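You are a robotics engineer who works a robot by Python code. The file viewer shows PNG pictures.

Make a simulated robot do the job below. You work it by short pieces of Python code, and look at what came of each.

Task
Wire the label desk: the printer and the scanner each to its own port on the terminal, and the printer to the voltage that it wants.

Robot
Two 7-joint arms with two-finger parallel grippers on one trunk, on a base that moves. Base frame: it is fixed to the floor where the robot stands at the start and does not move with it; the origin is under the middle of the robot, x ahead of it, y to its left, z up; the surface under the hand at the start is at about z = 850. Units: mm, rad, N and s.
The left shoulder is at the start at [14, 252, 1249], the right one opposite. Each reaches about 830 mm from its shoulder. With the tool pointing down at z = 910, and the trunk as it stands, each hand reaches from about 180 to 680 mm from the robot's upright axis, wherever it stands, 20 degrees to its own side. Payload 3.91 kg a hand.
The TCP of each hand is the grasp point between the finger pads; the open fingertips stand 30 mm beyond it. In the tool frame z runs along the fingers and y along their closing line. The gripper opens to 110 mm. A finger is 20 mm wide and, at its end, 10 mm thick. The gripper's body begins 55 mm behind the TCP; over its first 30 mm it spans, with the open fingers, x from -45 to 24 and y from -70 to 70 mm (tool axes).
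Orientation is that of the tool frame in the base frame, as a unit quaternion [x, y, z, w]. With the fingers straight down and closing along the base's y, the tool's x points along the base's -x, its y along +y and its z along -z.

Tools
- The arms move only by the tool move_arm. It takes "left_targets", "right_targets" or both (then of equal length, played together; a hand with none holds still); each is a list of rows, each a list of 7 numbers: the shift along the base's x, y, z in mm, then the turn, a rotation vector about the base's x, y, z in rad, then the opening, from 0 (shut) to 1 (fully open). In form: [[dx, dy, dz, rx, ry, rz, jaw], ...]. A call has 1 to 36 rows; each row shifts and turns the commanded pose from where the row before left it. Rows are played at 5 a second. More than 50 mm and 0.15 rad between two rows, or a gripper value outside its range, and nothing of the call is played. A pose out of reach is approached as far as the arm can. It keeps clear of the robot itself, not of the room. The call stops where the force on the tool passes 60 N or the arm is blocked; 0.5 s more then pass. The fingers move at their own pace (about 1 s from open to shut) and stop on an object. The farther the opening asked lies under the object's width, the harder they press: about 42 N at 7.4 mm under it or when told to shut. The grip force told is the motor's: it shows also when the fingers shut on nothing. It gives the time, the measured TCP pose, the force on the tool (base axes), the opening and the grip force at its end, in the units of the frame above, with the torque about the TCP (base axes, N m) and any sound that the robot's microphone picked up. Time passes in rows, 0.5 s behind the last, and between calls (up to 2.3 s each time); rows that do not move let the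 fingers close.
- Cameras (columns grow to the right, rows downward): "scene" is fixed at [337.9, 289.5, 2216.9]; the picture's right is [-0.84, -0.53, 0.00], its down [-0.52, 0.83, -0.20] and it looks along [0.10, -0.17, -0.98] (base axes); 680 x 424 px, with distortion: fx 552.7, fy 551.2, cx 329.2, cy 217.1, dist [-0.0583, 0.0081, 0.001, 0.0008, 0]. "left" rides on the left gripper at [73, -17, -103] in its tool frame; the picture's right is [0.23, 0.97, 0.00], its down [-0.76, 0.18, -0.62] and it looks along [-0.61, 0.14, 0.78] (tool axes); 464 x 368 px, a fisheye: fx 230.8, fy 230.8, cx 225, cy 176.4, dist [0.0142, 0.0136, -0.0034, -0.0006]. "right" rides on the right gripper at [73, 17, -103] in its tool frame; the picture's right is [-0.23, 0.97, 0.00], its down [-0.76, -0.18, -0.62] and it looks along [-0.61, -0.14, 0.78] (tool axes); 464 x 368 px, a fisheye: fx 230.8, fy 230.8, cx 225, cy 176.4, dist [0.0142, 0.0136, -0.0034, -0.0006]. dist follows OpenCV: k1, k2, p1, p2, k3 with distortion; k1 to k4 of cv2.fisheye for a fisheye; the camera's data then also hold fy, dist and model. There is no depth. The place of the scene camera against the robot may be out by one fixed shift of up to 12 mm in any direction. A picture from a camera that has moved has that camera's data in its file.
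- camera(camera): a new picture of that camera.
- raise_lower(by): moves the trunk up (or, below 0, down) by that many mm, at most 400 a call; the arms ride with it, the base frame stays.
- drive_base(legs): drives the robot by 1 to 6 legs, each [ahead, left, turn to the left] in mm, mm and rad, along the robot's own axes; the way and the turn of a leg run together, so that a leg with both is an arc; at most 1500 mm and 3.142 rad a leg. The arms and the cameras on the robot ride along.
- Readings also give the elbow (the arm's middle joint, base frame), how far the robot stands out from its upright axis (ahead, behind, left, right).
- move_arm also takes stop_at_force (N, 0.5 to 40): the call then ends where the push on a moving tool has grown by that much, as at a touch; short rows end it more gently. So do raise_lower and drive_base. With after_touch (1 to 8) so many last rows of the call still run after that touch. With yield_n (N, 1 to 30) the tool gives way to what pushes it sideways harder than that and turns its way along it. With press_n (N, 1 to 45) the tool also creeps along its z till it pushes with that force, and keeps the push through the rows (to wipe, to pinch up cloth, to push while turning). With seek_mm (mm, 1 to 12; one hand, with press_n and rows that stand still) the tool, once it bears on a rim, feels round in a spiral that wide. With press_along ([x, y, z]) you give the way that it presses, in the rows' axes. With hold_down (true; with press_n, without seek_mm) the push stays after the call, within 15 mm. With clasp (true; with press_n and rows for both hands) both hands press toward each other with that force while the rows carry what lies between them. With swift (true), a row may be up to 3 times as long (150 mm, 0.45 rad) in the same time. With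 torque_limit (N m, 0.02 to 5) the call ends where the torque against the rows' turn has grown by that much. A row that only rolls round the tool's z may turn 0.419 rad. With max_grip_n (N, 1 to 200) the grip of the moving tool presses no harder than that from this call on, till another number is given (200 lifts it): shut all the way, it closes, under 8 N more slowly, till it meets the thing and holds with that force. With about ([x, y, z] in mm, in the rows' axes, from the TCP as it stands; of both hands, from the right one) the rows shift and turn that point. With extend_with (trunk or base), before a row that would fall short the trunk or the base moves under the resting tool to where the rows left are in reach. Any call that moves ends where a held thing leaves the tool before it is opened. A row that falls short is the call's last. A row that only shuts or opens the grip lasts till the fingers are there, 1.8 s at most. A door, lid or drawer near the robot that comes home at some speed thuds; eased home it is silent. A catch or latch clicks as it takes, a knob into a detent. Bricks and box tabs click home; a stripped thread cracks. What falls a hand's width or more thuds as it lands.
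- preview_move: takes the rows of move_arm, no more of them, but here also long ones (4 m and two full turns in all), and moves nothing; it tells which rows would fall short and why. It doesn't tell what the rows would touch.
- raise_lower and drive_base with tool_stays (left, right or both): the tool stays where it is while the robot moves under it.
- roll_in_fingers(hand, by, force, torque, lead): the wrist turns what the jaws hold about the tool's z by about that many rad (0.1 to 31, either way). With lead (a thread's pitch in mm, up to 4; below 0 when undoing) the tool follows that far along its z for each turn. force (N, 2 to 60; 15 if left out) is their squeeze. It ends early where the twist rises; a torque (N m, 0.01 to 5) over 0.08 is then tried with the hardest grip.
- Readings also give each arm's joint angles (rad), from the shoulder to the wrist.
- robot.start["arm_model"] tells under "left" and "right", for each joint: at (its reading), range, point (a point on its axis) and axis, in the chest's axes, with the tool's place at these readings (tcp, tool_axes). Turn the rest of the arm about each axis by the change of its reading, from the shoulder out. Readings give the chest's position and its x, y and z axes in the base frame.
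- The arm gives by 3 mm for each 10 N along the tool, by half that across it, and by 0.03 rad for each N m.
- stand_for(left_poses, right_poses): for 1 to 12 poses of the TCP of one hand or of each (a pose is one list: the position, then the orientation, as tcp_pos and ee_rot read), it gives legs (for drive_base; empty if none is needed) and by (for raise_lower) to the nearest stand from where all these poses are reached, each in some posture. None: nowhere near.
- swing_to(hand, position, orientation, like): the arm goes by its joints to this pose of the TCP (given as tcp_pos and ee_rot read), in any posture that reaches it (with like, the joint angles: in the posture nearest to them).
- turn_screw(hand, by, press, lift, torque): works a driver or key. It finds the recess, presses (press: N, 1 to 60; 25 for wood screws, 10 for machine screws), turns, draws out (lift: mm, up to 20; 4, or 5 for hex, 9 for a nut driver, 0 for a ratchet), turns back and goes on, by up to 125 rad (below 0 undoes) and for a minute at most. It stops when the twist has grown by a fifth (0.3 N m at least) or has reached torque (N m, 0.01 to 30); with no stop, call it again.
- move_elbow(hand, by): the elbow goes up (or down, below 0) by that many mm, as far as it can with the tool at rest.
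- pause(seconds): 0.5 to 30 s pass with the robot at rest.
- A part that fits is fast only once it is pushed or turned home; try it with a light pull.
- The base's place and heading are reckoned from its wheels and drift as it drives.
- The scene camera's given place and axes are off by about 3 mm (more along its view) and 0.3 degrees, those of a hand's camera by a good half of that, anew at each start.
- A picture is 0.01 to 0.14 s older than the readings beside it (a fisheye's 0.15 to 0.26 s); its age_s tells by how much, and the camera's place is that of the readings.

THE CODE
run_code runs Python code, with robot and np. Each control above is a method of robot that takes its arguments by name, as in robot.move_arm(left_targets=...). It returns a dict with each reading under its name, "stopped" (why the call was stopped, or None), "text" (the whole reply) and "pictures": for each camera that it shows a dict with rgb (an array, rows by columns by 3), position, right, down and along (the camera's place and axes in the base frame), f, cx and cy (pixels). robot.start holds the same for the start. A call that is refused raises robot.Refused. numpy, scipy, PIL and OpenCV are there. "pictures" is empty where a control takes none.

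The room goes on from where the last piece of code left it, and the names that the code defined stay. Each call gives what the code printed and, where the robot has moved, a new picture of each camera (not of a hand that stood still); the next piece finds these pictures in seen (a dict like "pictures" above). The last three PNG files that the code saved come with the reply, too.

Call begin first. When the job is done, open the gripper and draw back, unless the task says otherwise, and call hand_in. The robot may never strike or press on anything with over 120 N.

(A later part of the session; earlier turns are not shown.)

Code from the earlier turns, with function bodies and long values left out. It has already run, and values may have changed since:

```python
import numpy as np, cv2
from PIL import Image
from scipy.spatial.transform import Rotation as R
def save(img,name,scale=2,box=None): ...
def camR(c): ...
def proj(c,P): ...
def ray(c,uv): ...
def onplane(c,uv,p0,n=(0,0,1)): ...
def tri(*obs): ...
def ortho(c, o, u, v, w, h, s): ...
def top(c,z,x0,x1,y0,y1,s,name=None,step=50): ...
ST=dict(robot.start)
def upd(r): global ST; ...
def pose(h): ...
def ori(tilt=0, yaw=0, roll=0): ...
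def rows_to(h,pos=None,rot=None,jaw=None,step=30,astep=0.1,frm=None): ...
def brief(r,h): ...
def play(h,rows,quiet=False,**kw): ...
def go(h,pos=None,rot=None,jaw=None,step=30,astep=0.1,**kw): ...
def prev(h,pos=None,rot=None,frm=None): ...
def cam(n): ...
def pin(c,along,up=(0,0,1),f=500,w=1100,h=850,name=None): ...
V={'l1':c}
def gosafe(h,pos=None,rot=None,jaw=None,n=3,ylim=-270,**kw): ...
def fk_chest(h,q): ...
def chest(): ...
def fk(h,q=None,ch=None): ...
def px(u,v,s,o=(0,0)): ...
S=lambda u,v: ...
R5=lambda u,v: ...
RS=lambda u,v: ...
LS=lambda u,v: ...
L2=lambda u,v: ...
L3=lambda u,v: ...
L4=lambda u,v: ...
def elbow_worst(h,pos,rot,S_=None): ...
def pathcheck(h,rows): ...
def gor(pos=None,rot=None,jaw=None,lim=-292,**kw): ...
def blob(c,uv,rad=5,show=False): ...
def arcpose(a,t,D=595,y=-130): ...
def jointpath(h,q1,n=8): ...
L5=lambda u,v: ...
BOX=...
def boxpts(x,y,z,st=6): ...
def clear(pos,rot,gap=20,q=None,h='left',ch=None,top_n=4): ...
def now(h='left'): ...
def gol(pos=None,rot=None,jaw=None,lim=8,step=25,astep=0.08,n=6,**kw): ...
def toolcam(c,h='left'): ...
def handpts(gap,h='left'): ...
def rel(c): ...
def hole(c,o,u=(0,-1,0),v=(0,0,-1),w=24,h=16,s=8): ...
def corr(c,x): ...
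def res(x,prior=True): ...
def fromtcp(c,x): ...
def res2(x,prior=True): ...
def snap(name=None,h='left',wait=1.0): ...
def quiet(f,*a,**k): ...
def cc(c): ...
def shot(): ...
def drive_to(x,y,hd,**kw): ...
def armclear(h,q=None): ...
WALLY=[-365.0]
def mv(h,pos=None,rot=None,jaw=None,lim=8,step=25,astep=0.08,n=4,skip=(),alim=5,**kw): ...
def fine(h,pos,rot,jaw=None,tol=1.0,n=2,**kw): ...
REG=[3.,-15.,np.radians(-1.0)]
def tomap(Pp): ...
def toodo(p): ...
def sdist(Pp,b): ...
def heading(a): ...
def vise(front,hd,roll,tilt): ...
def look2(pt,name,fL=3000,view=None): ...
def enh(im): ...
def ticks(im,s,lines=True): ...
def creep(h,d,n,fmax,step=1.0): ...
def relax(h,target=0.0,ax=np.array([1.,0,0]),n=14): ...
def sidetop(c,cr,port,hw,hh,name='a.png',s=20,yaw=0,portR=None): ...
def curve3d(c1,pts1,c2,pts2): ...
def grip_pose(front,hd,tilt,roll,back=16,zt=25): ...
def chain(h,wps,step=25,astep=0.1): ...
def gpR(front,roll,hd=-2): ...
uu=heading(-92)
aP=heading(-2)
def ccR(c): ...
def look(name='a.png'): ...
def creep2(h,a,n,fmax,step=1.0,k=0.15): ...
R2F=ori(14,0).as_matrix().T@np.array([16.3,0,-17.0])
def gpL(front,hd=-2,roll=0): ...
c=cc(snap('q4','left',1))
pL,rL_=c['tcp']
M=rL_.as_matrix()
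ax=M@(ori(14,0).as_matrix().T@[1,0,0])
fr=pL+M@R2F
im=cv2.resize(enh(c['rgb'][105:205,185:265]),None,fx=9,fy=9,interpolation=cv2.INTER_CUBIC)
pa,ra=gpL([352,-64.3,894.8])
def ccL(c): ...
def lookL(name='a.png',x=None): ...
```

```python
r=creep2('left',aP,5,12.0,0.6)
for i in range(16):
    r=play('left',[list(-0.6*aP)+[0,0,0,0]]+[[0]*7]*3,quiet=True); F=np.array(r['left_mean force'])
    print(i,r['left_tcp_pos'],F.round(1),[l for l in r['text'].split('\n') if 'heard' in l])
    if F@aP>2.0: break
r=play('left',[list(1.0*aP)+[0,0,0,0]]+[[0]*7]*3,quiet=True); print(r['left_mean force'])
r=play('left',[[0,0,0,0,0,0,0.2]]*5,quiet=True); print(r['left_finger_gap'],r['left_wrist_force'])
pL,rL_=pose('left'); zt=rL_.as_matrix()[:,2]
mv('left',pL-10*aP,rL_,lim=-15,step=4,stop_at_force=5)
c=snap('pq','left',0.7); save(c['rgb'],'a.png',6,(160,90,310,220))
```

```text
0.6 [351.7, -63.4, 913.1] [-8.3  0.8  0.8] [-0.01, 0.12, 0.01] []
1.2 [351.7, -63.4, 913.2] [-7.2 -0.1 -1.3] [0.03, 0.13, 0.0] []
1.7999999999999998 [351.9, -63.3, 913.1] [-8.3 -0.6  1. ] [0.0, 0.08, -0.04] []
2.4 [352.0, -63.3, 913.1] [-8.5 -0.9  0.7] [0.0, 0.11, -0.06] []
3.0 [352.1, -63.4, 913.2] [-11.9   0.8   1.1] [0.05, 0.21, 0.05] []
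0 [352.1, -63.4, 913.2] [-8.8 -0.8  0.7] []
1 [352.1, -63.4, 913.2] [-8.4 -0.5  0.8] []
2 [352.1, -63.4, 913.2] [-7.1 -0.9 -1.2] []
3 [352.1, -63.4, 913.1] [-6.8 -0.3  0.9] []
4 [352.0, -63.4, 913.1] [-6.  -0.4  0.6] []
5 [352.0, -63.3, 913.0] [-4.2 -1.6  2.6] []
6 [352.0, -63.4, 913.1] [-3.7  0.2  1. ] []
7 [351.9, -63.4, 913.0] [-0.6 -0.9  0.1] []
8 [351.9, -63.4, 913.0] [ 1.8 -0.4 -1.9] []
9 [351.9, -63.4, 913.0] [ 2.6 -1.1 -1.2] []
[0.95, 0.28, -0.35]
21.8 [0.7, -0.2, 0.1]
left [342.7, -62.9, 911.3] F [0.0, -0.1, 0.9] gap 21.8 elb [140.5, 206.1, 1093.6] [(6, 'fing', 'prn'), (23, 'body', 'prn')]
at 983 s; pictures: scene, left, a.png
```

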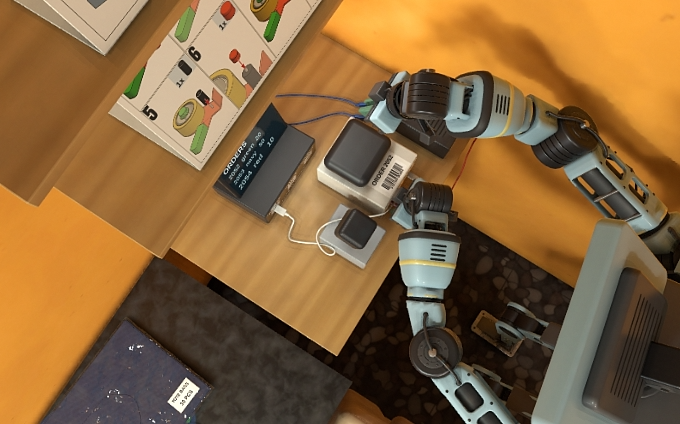

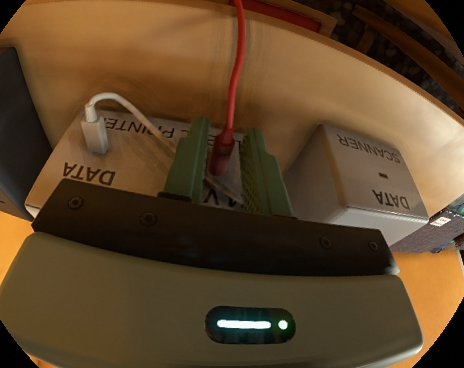

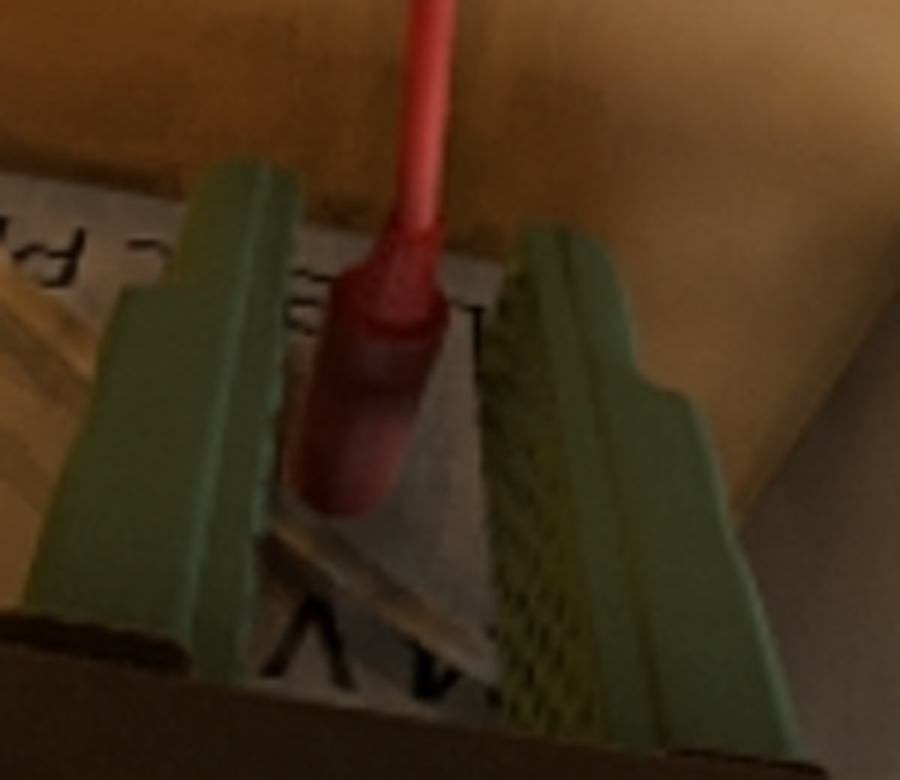

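```python
r=play('left',[[0,0,0,0,0,0,0.0]]*6,quiet=True,max_grip_n=10); print(r['left_finger_gap'],r['left_mean force'])
r=play('left',[[0,0,0,0,0,0,0.0]]*4,quiet=True,max_grip_n=42); print(r['left_finger_gap'],r['left_mean force'],r['left_tcp_pos'])
r=creep2('left',aP,12,11.5,0.7)
r=play('left',[list(-3*aP)+[0,0,0,0]]+[[0]*7]*3,quiet=True); print(r['left_mean force'],r['left_tcp_pos'])
r=play('left',[[0,0,0,0,0,0,0.2]]*5,quiet=True); print(r['left_finger_gap'],r['left_wrist_force'])
pL,rL_=pose('left'); zt=rL_.as_matrix()[:,2]
mv('left',pL-30*zt-6*aP,rL_,lim=-15,step=6,stop_at_force=5)
mv('left',pose('left')[0]+[-25,10,30],rL_,lim=-5,step=10)
c=snap('pq','left',0.7); save(c['rgb'],'a.png',3,(60,20,400,220))
```

```text
11.7 [0.04, -0.44, -0.01]
10.9 [-0.72, -0.69, -0.09] [341.5, -64.2, 911.8]
0.7 [341.5, -64.1, 911.9] [-2.2 -0.9 -0.1] [0.01, 0.06, -0.03] []
1.4 [341.5, -64.3, 911.9] [-3.8  1.1  0.2] [0.01, 0.04, 0.06] []
2.0999999999999996 [341.6, -64.3, 912.0] [-5.9  0.9 -0.1] [0.01, 0.1, 0.04] []
2.8 [341.6, -64.5, 912.0] [-7.4  2.6  0.2] [0.07, 0.11, 0.09] []
3.5 [341.7, -64.5, 912.0] [-8.9  3.   1.7] [0.05, 0.12, 0.1] []
4.2 [341.8, -64.5, 912.1] [-10.2   2.    0.1] [0.08, 0.25, 0.04] []
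4.9 [341.9, -64.5, 912.2] [-12.    1.6   0.1] [0.01, 0.24, 0.09] []
[-5.48, 0.44, -1.66] [341.8, -64.5, 912.1]
21.8 [0.2, -0.6, 0.0]
left [331.3, -62.4, 943.4] F [0.0, -0.9, -0.5] gap 21.8 elb [148.0, 214.6, 1102.9] [(17, 'fing', 'prn'), (26, 'body', 'head')]
left [307.6, -50.5, 972.6] F [-0.5, -0.1, -0.1] gap 21.8 elb [152.8, 232.0, 1108.1] [(25, 'body', 'head'), (41, 'fing', 'prn')]
at 1000 s; pictures: scene, left, a.png
```

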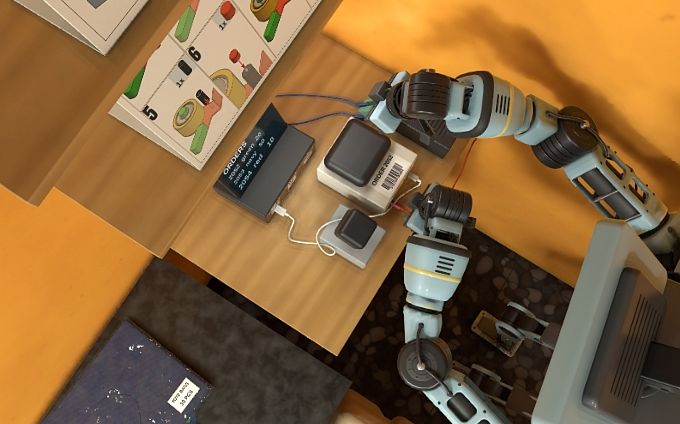

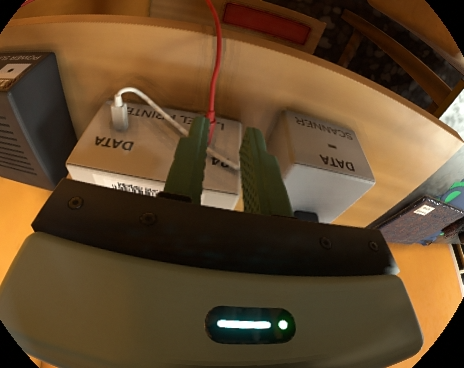

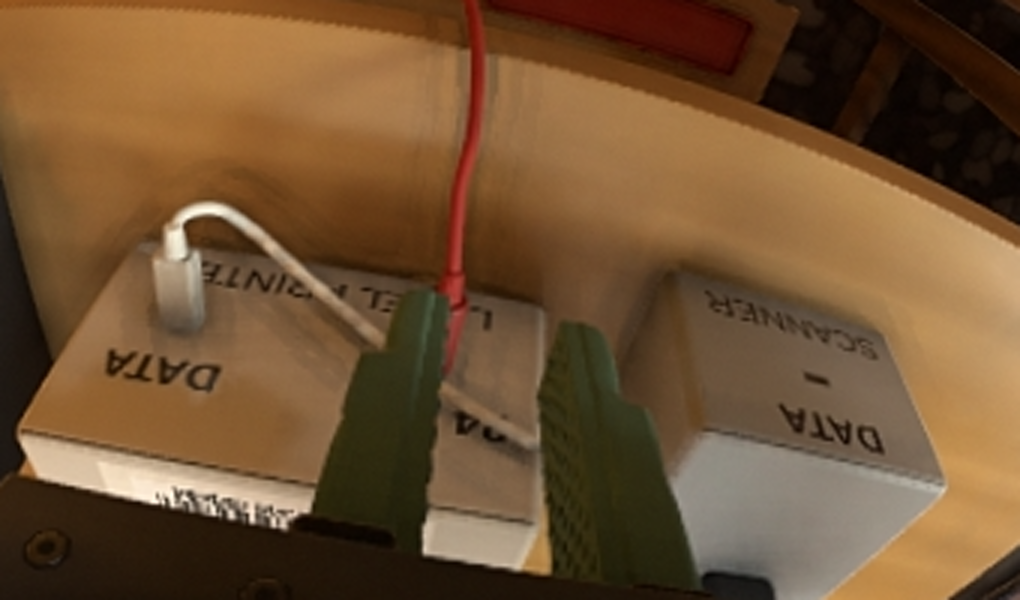

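```python
mv('left',[285,20,975],ori(14,-2),jaw=0.0,step=15)
mv('left',[285,62,930],ori(8,-2),jaw=0.0,step=12)
c=snap('s_a','left',0.8); 
Image.fromarray(ticks(enh(ortho(cc(c),[339,61,890],uu,[0,0,-1],130,100,6)),6)).save('a.png')
print(now('left'))
print(clear([322,61,905],ori(8,-2),0,h='left',top_n=5))
```

```text
left [284.8, 18.2, 974.5] F [0.4, 0.7, -0.2] gap 0.1 elb [164.2, 311.7, 1094.9] [(36, 'fing', 'scn'), (41, 'body', 'head')]
left [284.3, 62.0, 929.4] F [-0.1, 0.9, -0.7] gap 0.1 elb [154.9, 351.8, 1066.6] [(36, 'fing', 'scn'), (37, 'body', 'head')]
[(35, 'fing', 'scn'), (37, 'body', 'head'), (39, 'wrist', 'head'), (50, 'fing', 'desk')]
[(-4, 'wrist', 'head'), (-2, 'fing', 'scn'), (-1, 'body', 'head'), (25, 'fing', 'desk'), (29, 'fing', 'head')]
at 1005 s; pictures: scene, left, a.png
```

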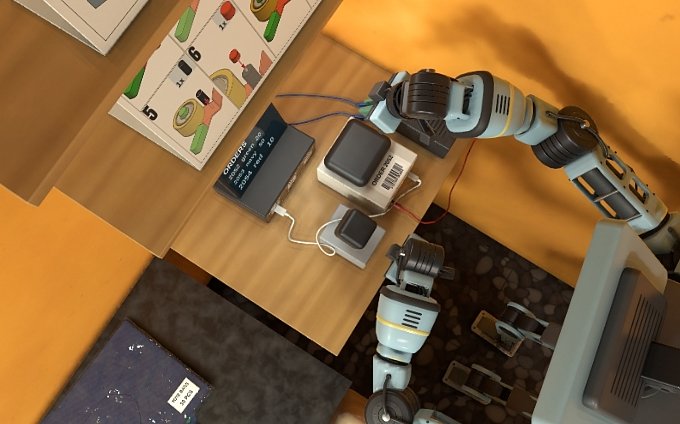

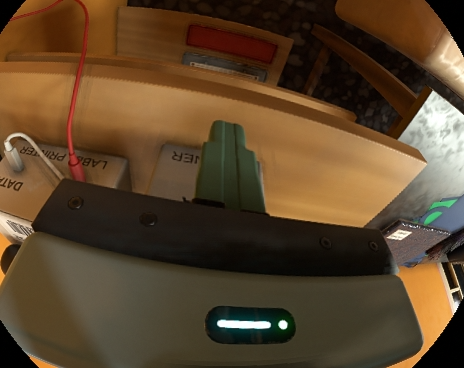

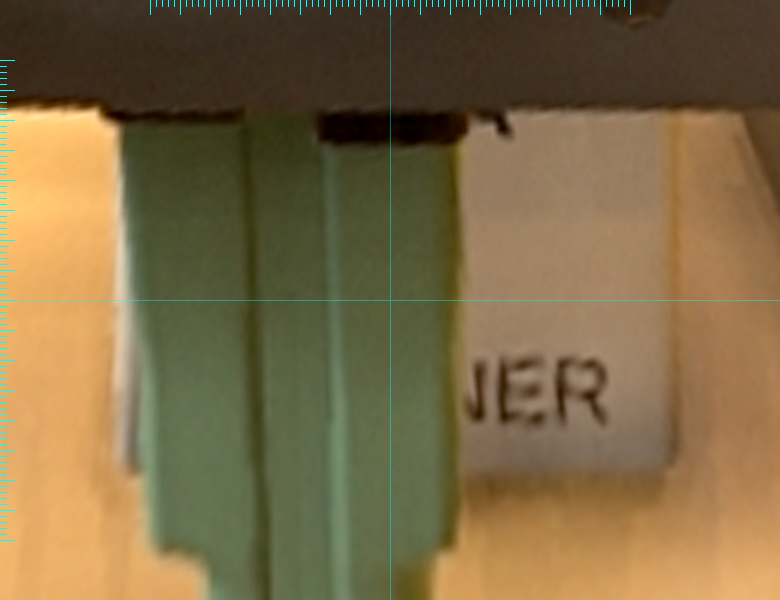

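```python
mv('left',[308,62,910],ori(20,-2),step=8,lim=3)
r=creep2('left',aP,16,1.8,1.5)
x0=pose('left')[0][0]
for i in range(12):
    r=play('left',[list(0.7*aP)+[0,0,0,0]]+[[0]*7]*3,quiet=True); F=np.array(r['left_mean force']); print(i,r['left_tcp_pos'],F.round(1))
    if -F[0]>11.5 or r['left_tcp_pos'][0]-x0>2.5: break
play('left',[list(-8*aP)+[0,0,0,0]]*3,quiet=True); print(pose('left')[0])
```

```text
left [307.1, 64.0, 910.6] F [0.6, -0.2, -0.2] gap 0.1 elb [151.0, 361.4, 1061.3] [(7, 'fing', 'scn'), (27, 'body', 'head')]
1.5 [308.7, 63.3, 909.4] [-0.2  0.4  0.1] [-0.02, 0.0, -0.01] []
3.0 [310.6, 62.0, 909.0] [-0.2 -0.   0.2] [0.0, 0.03, -0.02] []
4.5 [311.7, 63.0, 909.1] [ 0.  0. -0.] [-0.03, -0.01, 0.0] []
6.0 [314.1, 62.0, 909.8] [-0.3 -0.   0.5] [-0.01, -0.02, -0.05] []
7.5 [316.4, 60.4, 911.6] [ 0.2  0.  -0.4] [0.04, 0.0, 0.04] []
9.0 [316.4, 62.9, 910.4] [-0.   0.2  0.4] [-0.01, -0.02, 0.0] []
10.5 [319.0, 62.0, 909.3] [-0.4 -0.1 -0. ] [-0.04, -0.01, -0.02] []
12.0 [320.1, 60.7, 910.2] [0.1 0.2 0.1] [-0.01, -0.01, -0.02] []
13.5 [321.4, 62.2, 910.8] [-0.2 -0.1  0.3] [0.01, 0.01, 0.0] []
15.0 [323.5, 61.5, 911.7] [ 0.1 -0.  -0.2] [-0.03, -0.03, 0.0] []
16.5 [324.8, 61.7, 909.8] [-0.5 -0.1  0.2] [-0.02, 0.03, -0.01] []
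18.0 [324.9, 61.4, 909.8] [-3.8  0.4 -0.5] [-0.05, 0.04, -0.03] []
0 [324.8, 60.6, 911.1] [-5.5 -0.1 -0.2]
1 [324.8, 60.6, 911.1] [-5.2  0.2 -0.2]
2 [324.8, 60.6, 911.1] [-5.2  0.3 -0.8]
3 [326.0, 60.6, 910.8] [-7.  -0.1  0.2]
4 [326.0, 60.2, 910.6] [-8.2  0.8  0.4]
5 [326.6, 60.7, 909.8] [-8.2 -0.2  0.1]
6 [326.4, 61.4, 912.3] [-8.2  0.5  0.1]
7 [327.1, 60.3, 910.6] [-9.   0.4  0. ]
8 [328.0, 60.8, 910.3] [-8.2  0.4  0.1]
[307.8  62.5 910.7]
at 1026 s; pictures: scene, left
```

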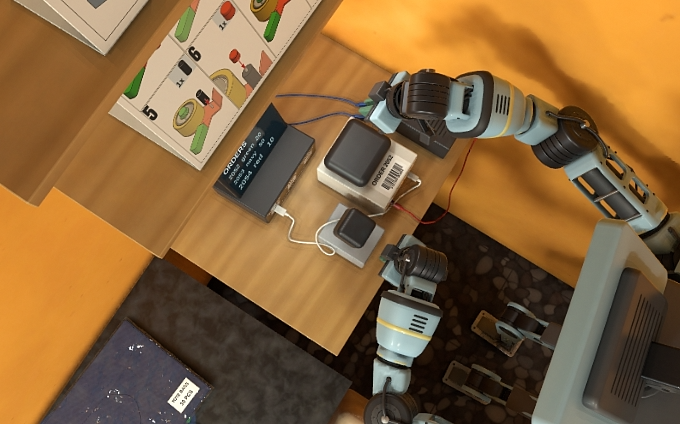

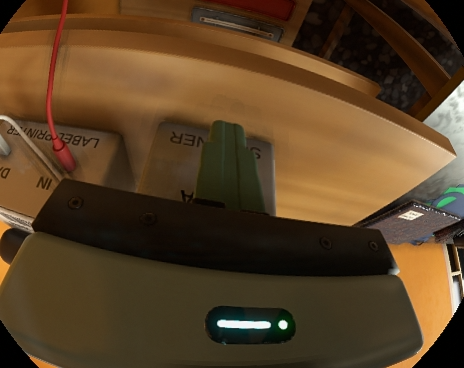

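```python
REG[:]=[-3,-21,np.radians(-1.7)]
mv('left',[270,120,1000],ori(20,-10),step=20)
mv('left',[230,290,1090],ori(20,-30),step=25)
drive_to(-230,140,-0.02)
print(pose('right')[0],ST['right_elbow'])
mv('right',[330,20,1150],ori(12,0),jaw=0.0,step=20)
mv('right',[300,20,1110],ori(5,0),jaw=0.0,step=20)
print(now('right'),now('left'))
```

```text
left [270.2, 118.9, 998.6] F [-0.6, 0.0, -0.4] gap 0.1 elb [149.5, 421.7, 1097.5] [(66, 'fing', 'scn'), (74, 'body', 'head')]
left [232.2, 291.0, 1092.3] F [0.0, 0.7, 0.5] gap 0.1 elb [54.4, 574.2, 1142.9] [(121, 'fore', 'chair'), (126, 'upper', 'chair')]
drive None [-233.3, 137.8, -0.025] dt 1.8 [752.0, 283.0, 584.0, 404.0] []
[ 492.1  -78.1 1174.7] [143.2, -194.2, 1214.3]
right [329.9, 18.4, 1148.3] F [0.0, -0.6, 0.6] gap 0.2 elb [127.9, -218.7, 1230.8] [(78, 'fing', 'head'), (83, 'fore', 'wallR')]
right [302.3, 22.5, 1113.6] F [0.3, 1.1, 0.0] gap 0.2 elb [129.7, -231.9, 1219.3] [(61, 'fing', 'head'), (73, 'fore', 'wallR')]
[(61, 'fing', 'head'), (73, 'fore', 'wallR'), (78, 'upper', 'wallR'), (129, 'body', 'head')] [(121, 'fore', 'chair'), (126, 'upper', 'chair'), (189, 'fing', 'chair'), (192, 'cam', 'chair')]
at 1037 s; pictures: scene, right, left
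```

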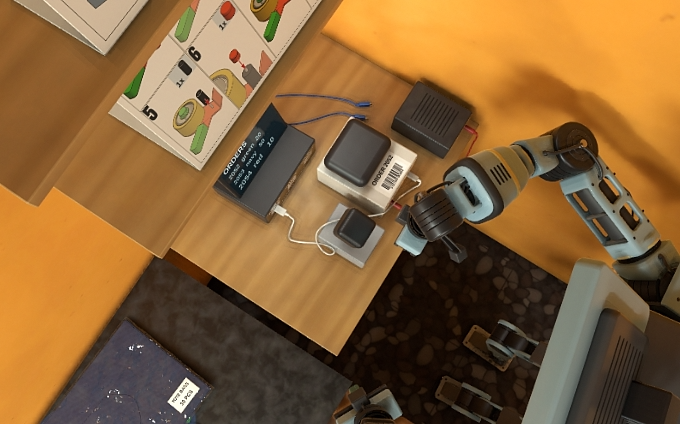

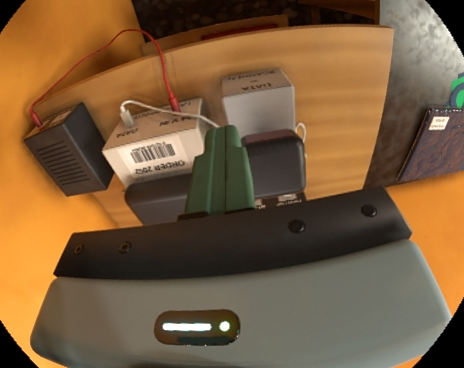

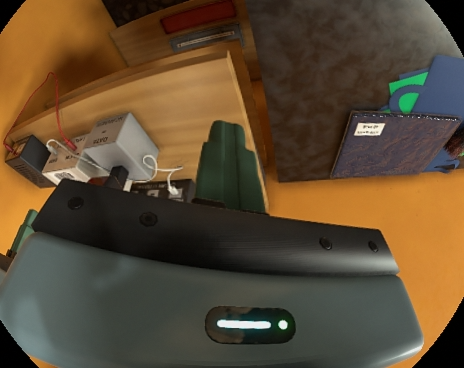

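```python
drive_to(-2,131,-0.025)
print(now('right'),now('left'))
mv('right',[590,-70,1085],ori(3,-20),step=20)
c=snap('b1','right',1); save(c['rgb'],'a.png',2)
top(ccR(c),852,480,860,-400,100,2.2,'b.png')
cs=cam('scene'); V['s5']=cs
```

```text
drive None [6.1, 135.2, -0.016] dt 1.6 [579.0, 281.0, 585.0, 435.0] []
[(35, 'fore', 'shelf'), (43, 'wrist', 'shelf'), (78, 'fore', 'wallR'), (83, 'upper', 'wallR')] [(140, 'upper', 'chair'), (164, 'fore', 'shelf'), (172, 'wrist', 'shelf'), (206, 'body', 'shelf')]
right [585.4, -70.9, 1086.1] F [0.2, 0.2, 0.1] gap 0.2 elb [353.6, -267.7, 1200.9] [(34, 'fore', 'shelf'), (44, 'fore', 'wallR')]
at 1041 s; pictures: scene, right, left, a.png, b.png
```

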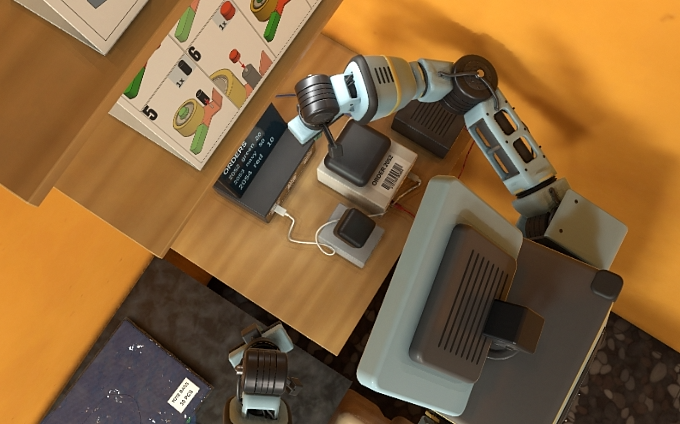

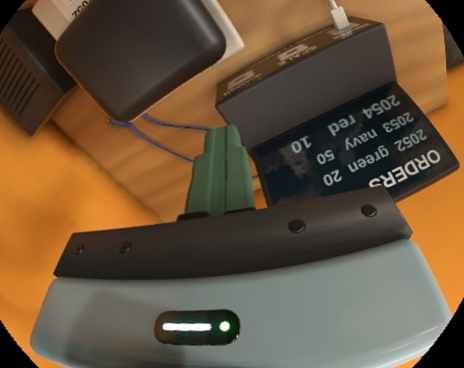

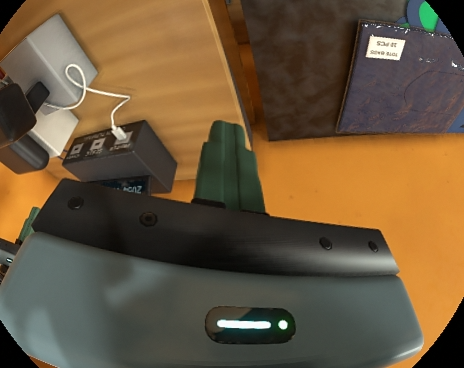

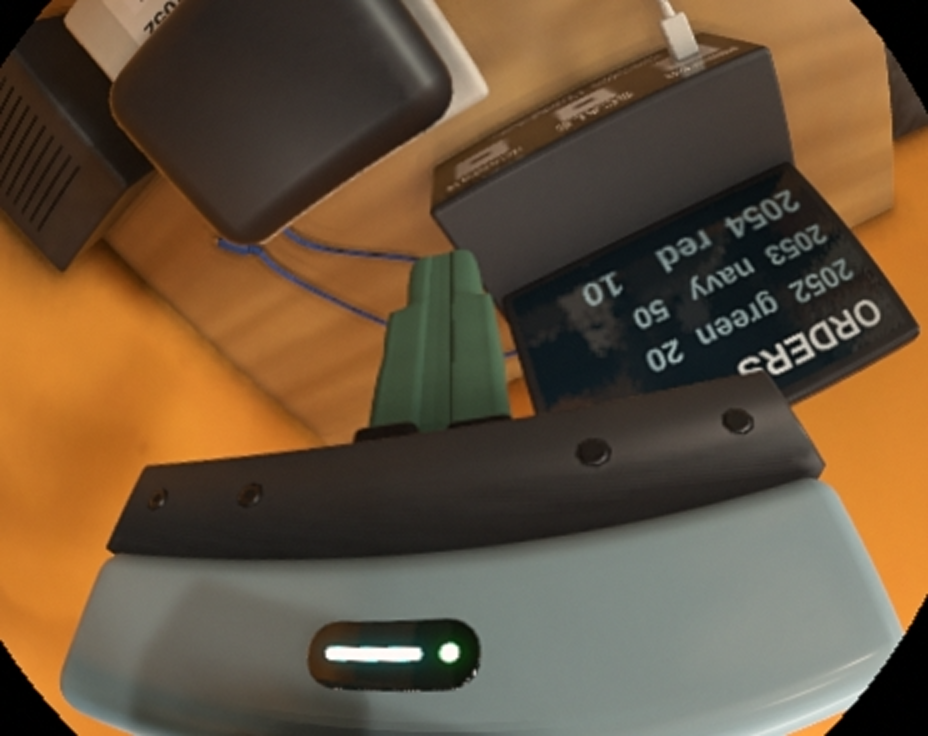

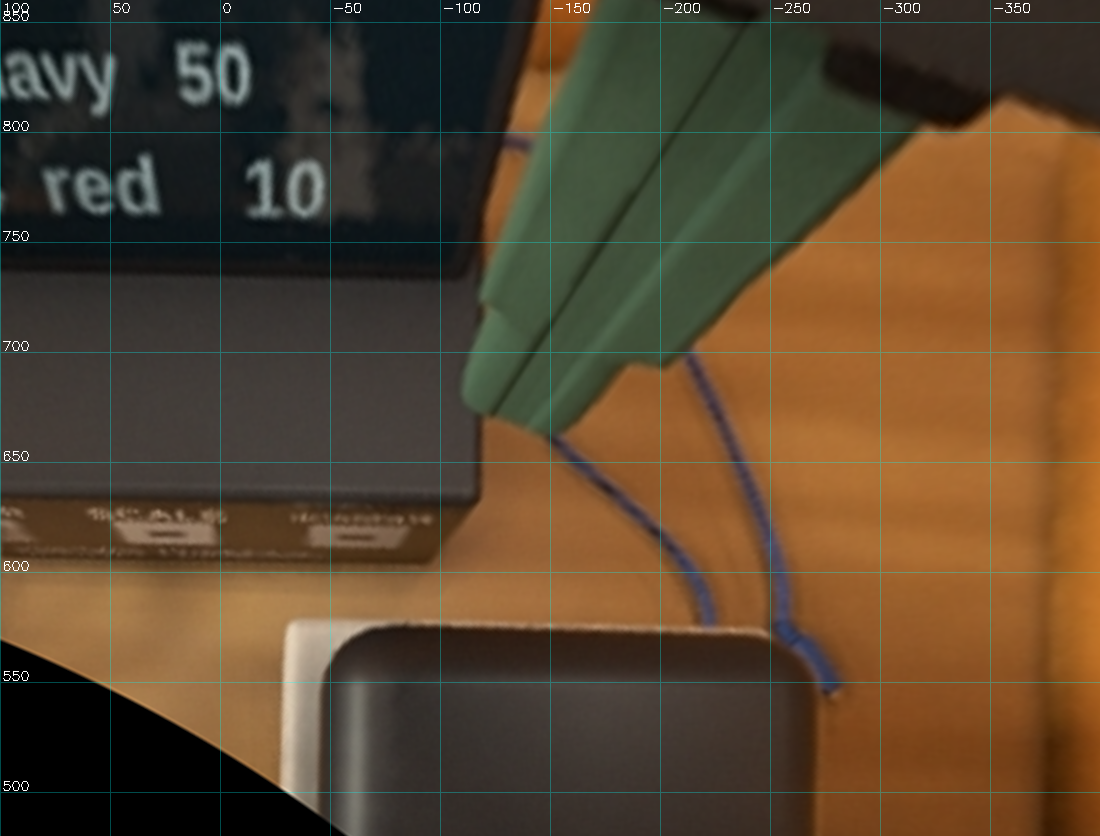

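```python
c=ccR(V['b1'])
a=top(c,935,520,720,-120,180,3,step=20); b=top(c,950,520,720,-120,180,3,step=20)
Image.fromarray(np.vstack([a,b])).save('a.png')
REG[:]=[-1,-19,np.radians(-1.5)]; WALLY[0]=-380
BOX['scn']=[345,478,28,125,848,930]; BOX['head']=[366,451,38,118,930,1044]
for p_ in ([583,20,900],[615,19,900]): print(clear(p_,ori(4,-1.5),0,h='right',top_n=5),elbow_worst('right',p_,ori(4,-1.5)))
```

```text
[(-2, 'body', 'lid'), (3, 'body', 'prn'), (9, 'fing', 'term'), (20, 'fing', 'desk'), (22, 'body', 'term')] {'D': 532, 'ymin': -218, 'W': array([ 570.,   20., 1090.])}
[(-23, 'fing', 'term'), (15, 'wrist', 'screen'), (19, 'body', 'term'), (20, 'fing', 'desk'), (22, 'body', 'lid')] {'D': 563, 'ymin': -196, 'W': array([ 602.,   19., 1090.])}
at 1041 s; pictures: a.png
```

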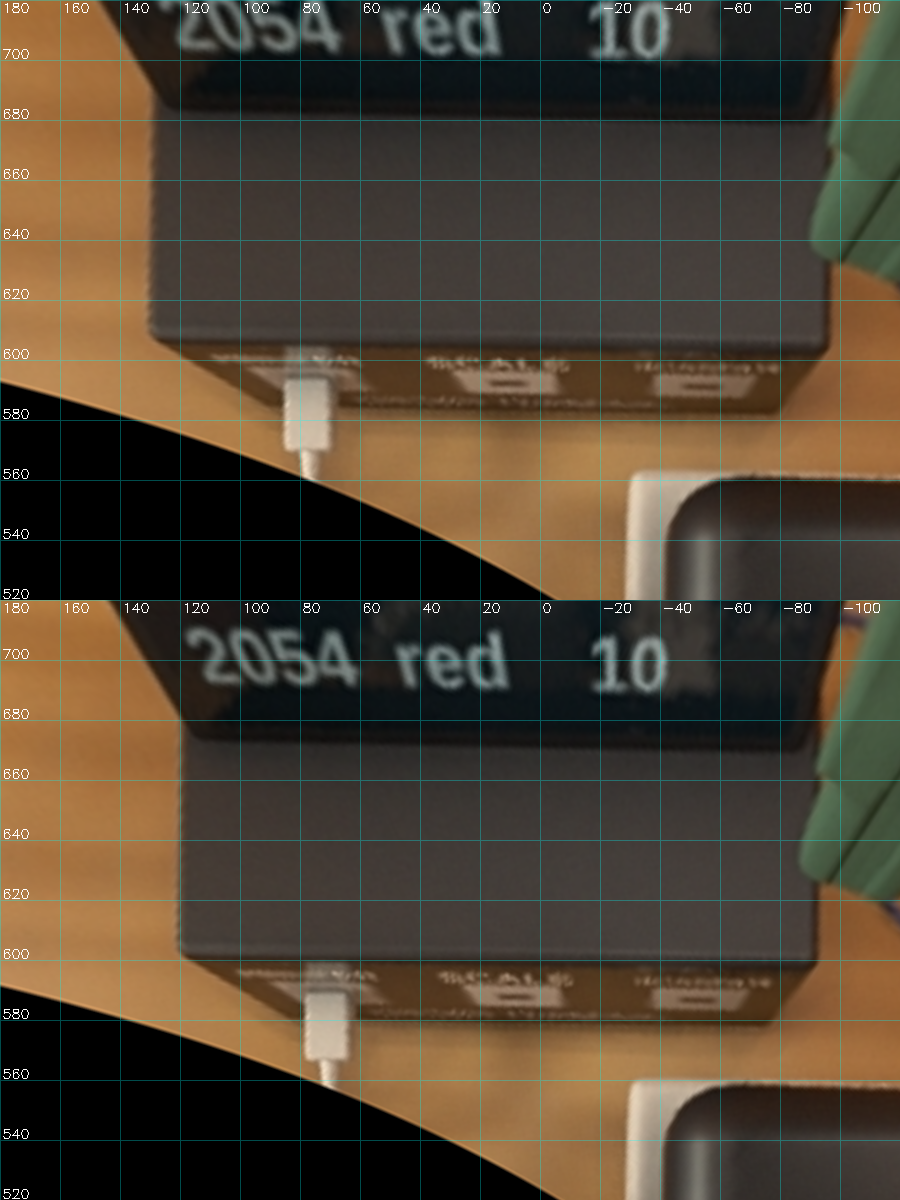

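```python
for nm,rt in (('h15',ori(4,15)),('h25',ori(3,25)),('h-88',R.from_euler('y',-10,degrees=True)*ori(8,-91.5))):
    hp=handpts(0,'right')['fing']@rt.as_matrix().T; k=hp[:,0].argmax(); lead=hp[k]
    for xf in (598,632):
        p_=np.array([xf,17,0])-lead; p_[2]=902
        print(nm,lead.round(1),p_.round(),clear(p_,rt,0,h='right',top_n=4),elbow_worst('right',p_,rt))
```

```text
h15 [ 14.2  -6.5 -29.2] [584.  24. 902.] [(6, 'fing', 'term'), (7, 'body', 'lid'), (10, 'body', 'prn'), (17, 'cam', 'head')] {'D': 533, 'ymin': -218, 'W': array([ 571.,   20., 1092.])}
h15 [ 14.2  -6.5 -29.2] [618.  24. 902.] [(-28, 'fing', 'term'), (9, 'body', 'screen'), (12, 'wrist', 'screen'), (20, 'body', 'term')] {'D': 566, 'ymin': -193, 'W': array([ 605.,   20., 1092.])}
h25 [15.4 -9.4  0.5] [583.  26. 902.] [(6, 'fing', 'term'), (15, 'cam', 'lid'), (17, 'body', 'prn'), (18, 'body', 'lid')] {'D': 536, 'ymin': -215, 'W': array([ 574.,   22., 1092.])}
h25 [15.4 -9.4  0.5] [617.  26. 902.] [(-28, 'fing', 'term'), (2, 'body', 'screen'), (11, 'wrist', 'screen'), (16, 'cam', 'lid')] {'D': 569, 'ymin': -189, 'W': array([ 608.,   22., 1092.])}
h-88 [ 15.4   5.5 -28.9] [583.  12. 902.] [(4, 'body', 'prn'), (6, 'fing', 'term'), (14, 'body', 'lid'), (21, 'fing', 'desk')] {'D': 519, 'ymin': -215, 'W': array([ 551.,   38., 1087.])}
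h-88 [ 15.4   5.5 -28.9] [617.  12. 902.] [(-28, 'fing', 'term'), (5, 'body', 'prn'), (15, 'body', 'lid'), (17, 'body', 'screen')] {'D': 551, 'ymin': -194, 'W': array([ 585.,   38., 1087.])}
at 1041 s; pictures: none, as the robot has not moved
```

```python
rP=ori(4,18); aT=heading(-1.2)
mv('right',[584,25,1030],rP,step=20)
mv('right',[584,25,950],rP,step=12,lim=3)
mv('right',[584,25,902],rP,step=8,lim=3,stop_at_force=4)
r=play('right',[list(2*aT)+[0,0,0,0]]*8,quiet=True,stop_at_force=3); print(r['stopped'],r['right_tcp_pos'],r['right_wrist_force'])
xc=pose('right')[0][0]
for i in range(4):
    r=play('right',[list(1.5*aT)+[0,0,0,0]]*3+[[0]*7]*2,quiet=True,stop_at_force=22); print(r['stopped'],r['right_tcp_pos'],r['right_wrist_force'],r['right_wrist_torque'])
c=snap('b2','right',0.7); save(c['rgb'],'a.png',2)
```

```text
right [583.3, 26.1, 1033.0] F [0.1, 0.0, 0.6] gap 0.2 elb [377.4, -211.3, 1176.4] [(48, 'body', 'screen'), (59, 'fing', 'lid')]
right [585.8, 23.3, 947.8] F [0.1, -0.7, 0.4] gap 0.2 elb [377.6, -217.7, 1138.7] [(4, 'fing', 'term'), (21, 'cam', 'head')]
right [584.2, 25.7, 902.4] F [-0.1, 0.0, 0.7] gap 0.2 elb [373.8, -216.4, 1111.9] [(5, 'fing', 'term'), (11, 'body', 'lid')]
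stopped in row 7 (right hand): the force on the tool changed by as much as was asked; the commanded pose now lies on the row's line, as far along as the tool got [593.4, 25.6, 903.4] [-0.8, -0.7, 0.0]
None [593.6, 25.6, 903.4] [-11.6, -2.2, 1.2] [0.05, -0.04, -0.16]
None [597.5, 26.5, 902.3] [-17.9, -2.0, 2.6] [-0.02, -0.05, -0.22]
None [601.7, 28.6, 901.4] [-18.1, -1.2, 0.9] [-0.09, -0.01, -0.19]
None [604.0, 27.6, 903.0] [-17.9, -0.3, 0.5] [0.01, 0.02, -0.2]
at 1057 s; pictures: scene, right, a.png
```

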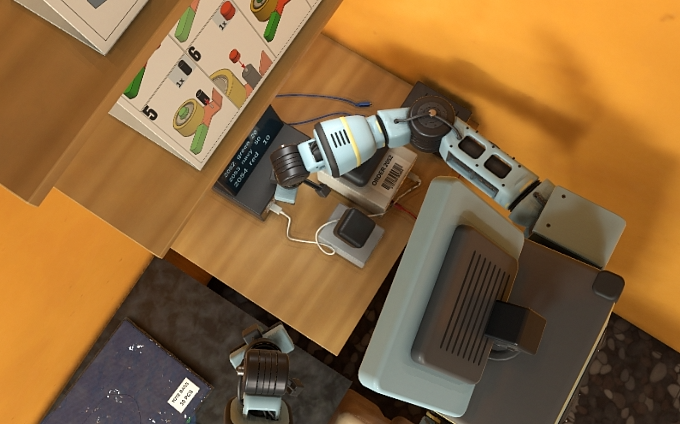

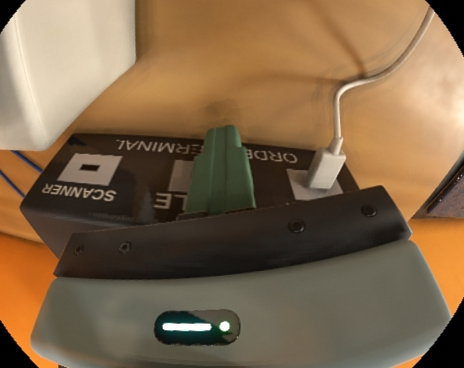

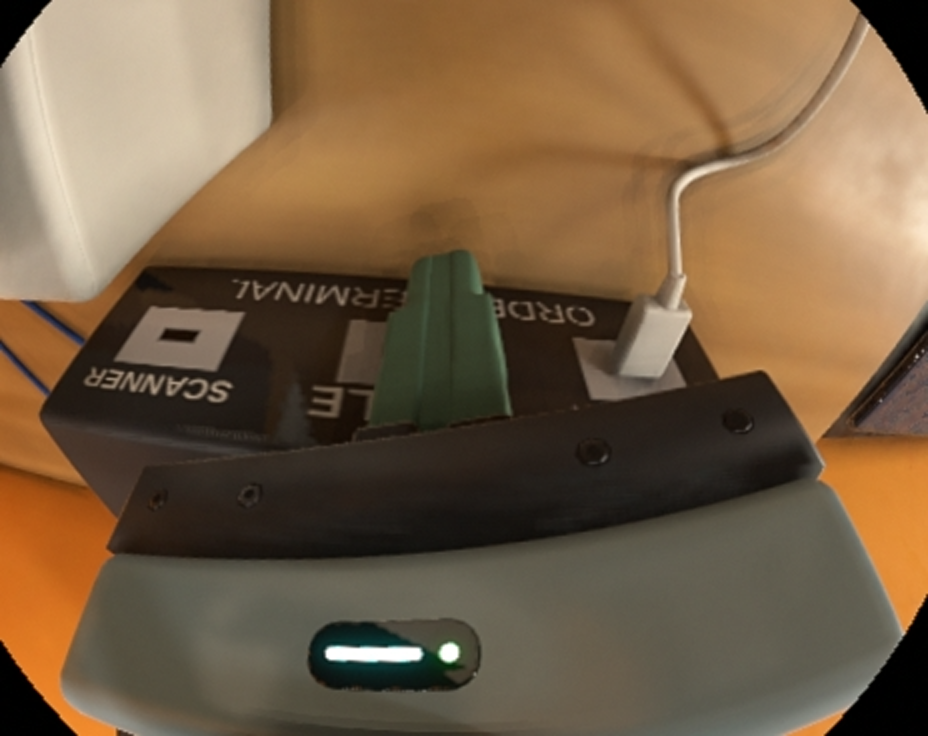

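```python
c=ccR(V['b2'])
a=onplane(c,(146/2,267/2),849); b=onplane(c,(625/2,300/2),849); print(a,b,np.degrees(np.arctan2(a[0]-b[0],b[1]-a[1])))
for i in range(3):
    r=play('right',[list(1.55*aT)+[0,0,0,0]]*3+[[0]*7]*2,quiet=True,stop_at_force=22); print(r['stopped'],r['right_tcp_pos'],r['right_wrist_force'])
play('right',[list(-5*aT)+[0,0,0,0]]*4+[[0]*7],quiet=True)
c=ccR(snap('b3','right',0.7)); top(c,849,560,680,-120,150,4,'a.png',step=20); print(pose('right')[0])
```

```text
[617.77959815 -99.10348328 849.        ] [622.47641707 104.5949653  849.        ] -1.3208751809701222
None [608.8, 28.3, 902.1] [-17.8, 0.6, 0.6]
None [613.2, 28.2, 901.8] [-16.4, 0.4, 1.6]
None [620.4, 27.6, 902.8] [-15.8, -0.3, 1.1]
[605.4  25.5 902. ]
at 1062 s; pictures: scene, a.png
```

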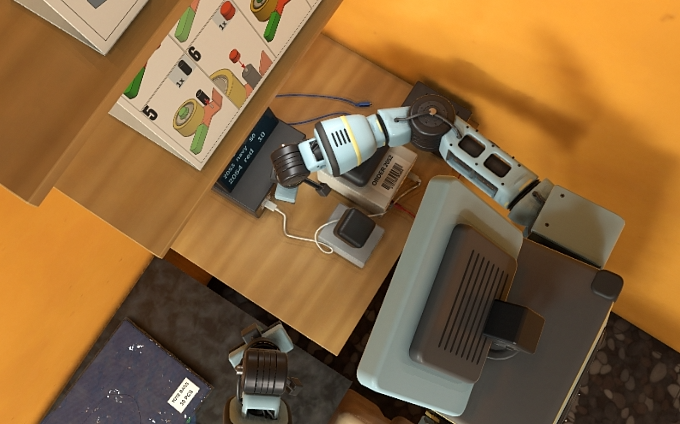

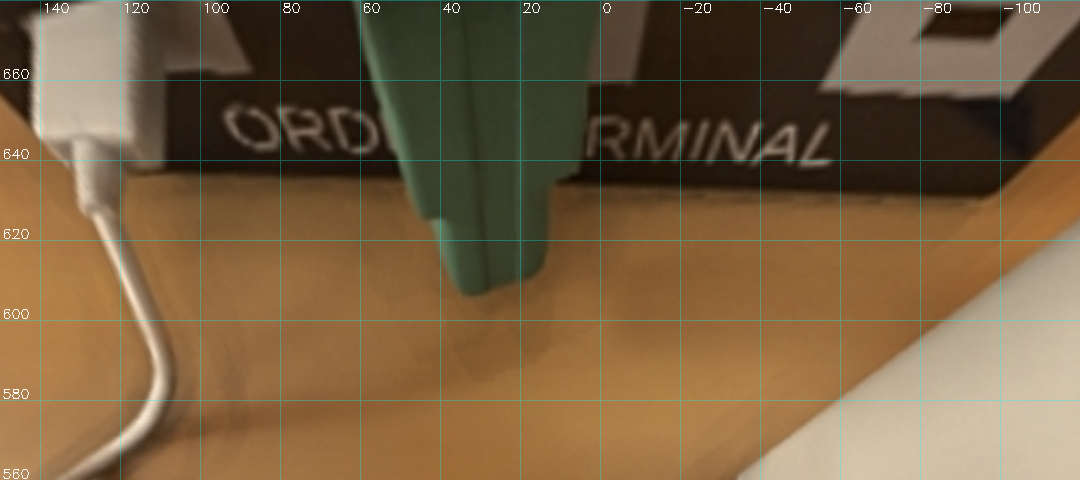

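```python
BOX['term']=[633,790,-77,153,849,935]; BOX['screen']=[709,805,-82,146,935,1064]
mv('right',[603,25,1030],rP,step=20,lim=3)
mv('right',[620,-60,1060],ori(2,0),step=20,jaw=0.22)
mv('right',[650,-160,1040],ori(0,0),step=15)
c=snap('b4','right',1); save(c['rgb'],'a.png',2)
top(ccR(c),853,500,820,-330,-60,3,'b.png',step=20)
```

```text
right [603.6, 28.0, 1030.5] F [0.3, -0.2, -0.1] gap 0.2 elb [383.9, -202.3, 1173.1] [(54, 'body', 'screen'), (68, 'fing', 'term')]
right [620.0, -60.2, 1060.3] F [0.0, -0.8, 0.1] gap 24.2 elb [368.3, -240.8, 1187.3] [(61, 'fore', 'shelf'), (67, 'fing', 'lid')]
right [650.3, -164.3, 1039.9] F [0.7, 1.2, 0.2] gap 24.2 elb [360.8, -257.8, 1181.4] [(32, 'body', 'screen'), (52, 'fore', 'wallR')]
at 1070 s; pictures: scene, right, a.png, b.png
```

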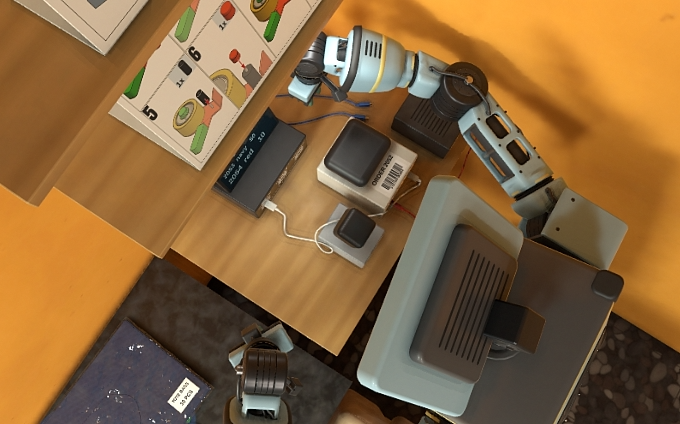

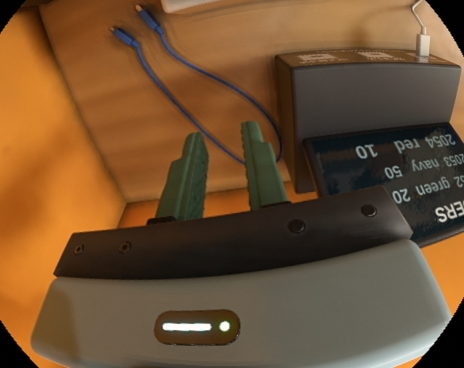

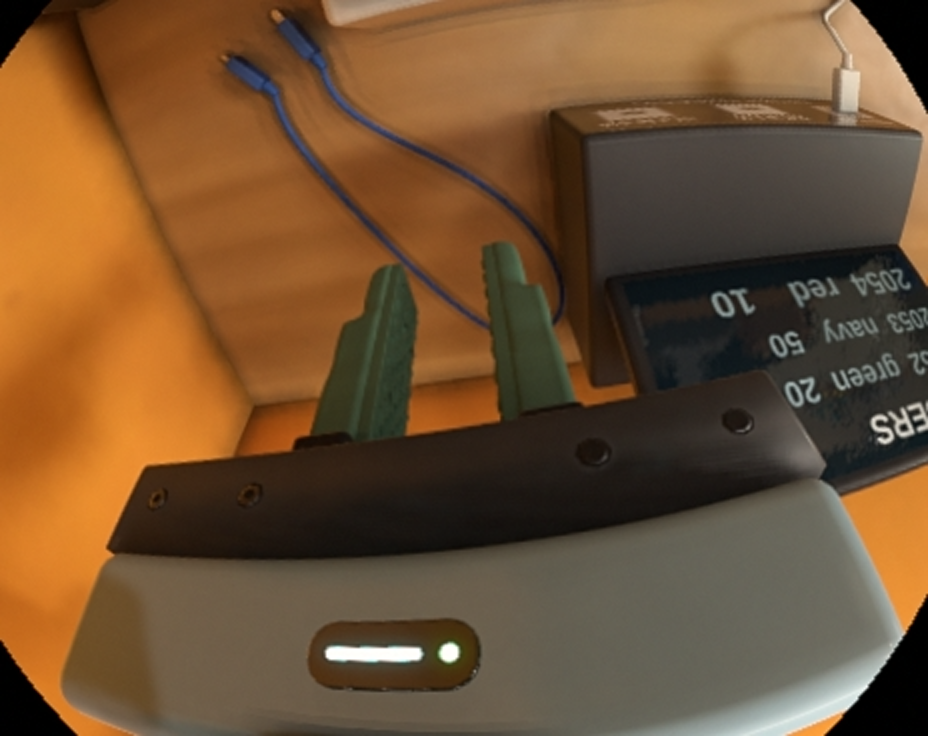

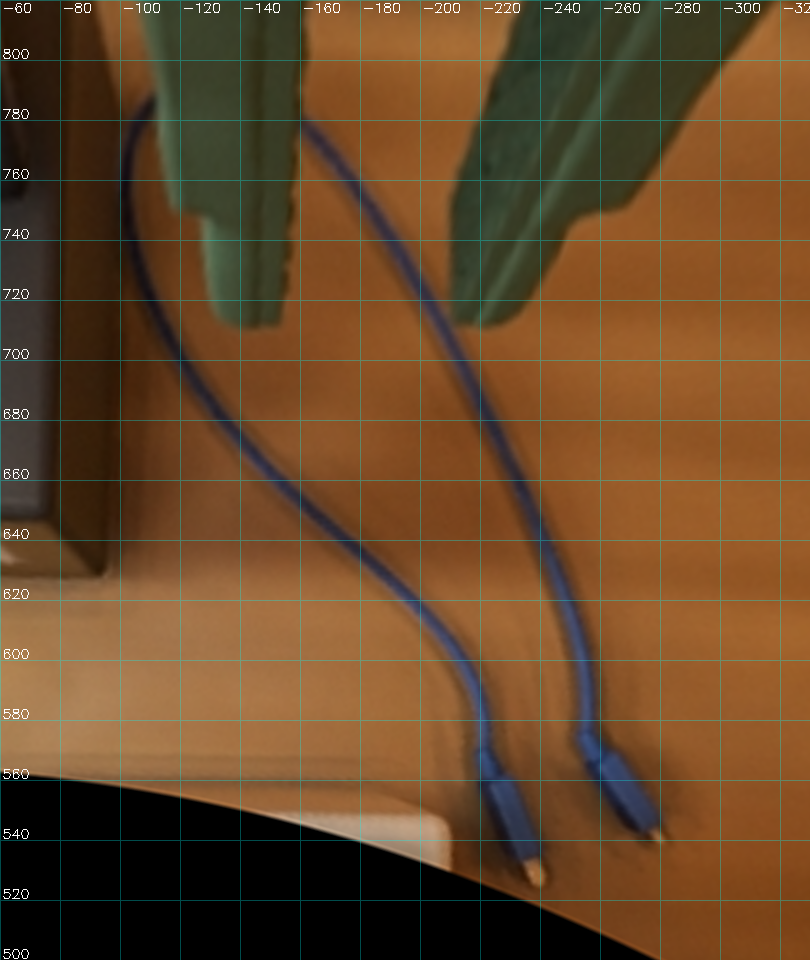

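```python
mv('right',[640,-120,1075],ori(0,0),step=20)
drive_to(-62,136,-0.02)
mv('right',[590,-190,1050],ori(0,5),step=15)
c=snap('b5','right',1)
top(ccR(c),862,480,660,-330,-130,4.5,'b.png',step=20)
def gA(pt,hd,roll,tilt=0):
    rt=R.from_rotvec(heading(hd)*np.radians(roll))*ori(tilt,hd); return np.array(pt)-30*rt.as_matrix()[:,2],rt
for hd in (15,22):
  for roll in (10,14,18):
    p_,r_=gA([550,-229,856],hd,roll); print(hd,roll,p_.round(),clear(p_,r_,20,h='right',top_n=5),elbow_worst('right',p_,r_))
```

```text
right [641.1, -117.7, 1074.1] F [-0.1, 1.2, 0.2] gap 24.2 elb [368.0, -242.6, 1198.7] [(46, 'fore', 'shelf'), (54, 'wrist', 'shelf')]
drive None [-67.3, 139.6, -0.019] dt 1.4 [689.0, 285.0, 584.0, 446.0] []
right [590.6, -189.7, 1051.1] F [-0.1, -0.1, 0.0] gap 24.2 elb [290.4, -245.5, 1186.8] [(39, 'fing', 'lid'), (62, 'fore', 'wallR')]
15 10 [ 551. -234.  886.] [(0, 'body', 'prn'), (4, 'fing', 'desk'), (8, 'body', 'lid'), (21, 'fing', 'prn'), (30, 'wrist', 'lid')] {'D': 598, 'ymin': -309, 'W': array([ 560., -266., 1073.])}
15 14 [ 552. -236.  885.] [(2, 'fing', 'desk'), (5, 'body', 'prn'), (15, 'body', 'lid'), (22, 'fing', 'prn'), (40, 'wrist', 'lid')] {'D': 606, 'ymin': -305, 'W': array([ 564., -280., 1069.])}
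15 18 [ 552. -238.  885.] [(1, 'fing', 'desk'), (12, 'body', 'prn'), (21, 'body', 'lid'), (22, 'fing', 'prn'), (30, 'wrist', 'wallR')] {'D': 614, 'ymin': -300, 'W': array([ 568., -295., 1065.])}
22 10 [ 552. -234.  886.] [(0, 'body', 'prn'), (4, 'fing', 'desk'), (6, 'body', 'lid'), (21, 'fing', 'prn'), (30, 'wrist', 'lid')] {'D': 602, 'ymin': -303, 'W': array([ 564., -264., 1073.])}
22 14 [ 553. -236.  885.] [(2, 'fing', 'desk'), (4, 'body', 'prn'), (12, 'body', 'lid'), (21, 'fing', 'prn'), (39, 'wrist', 'lid')] {'D': 611, 'ymin': -297, 'W': array([ 570., -278., 1069.])}
22 18 [ 553. -238.  885.] [(1, 'fing', 'desk'), (10, 'body', 'prn'), (19, 'body', 'lid'), (22, 'fing', 'prn'), (32, 'wrist', 'wallR')] {'D': 621, 'ymin': -288, 'W': array([ 575., -292., 1065.])}
at 1075 s; pictures: scene, right, left, b.png
```

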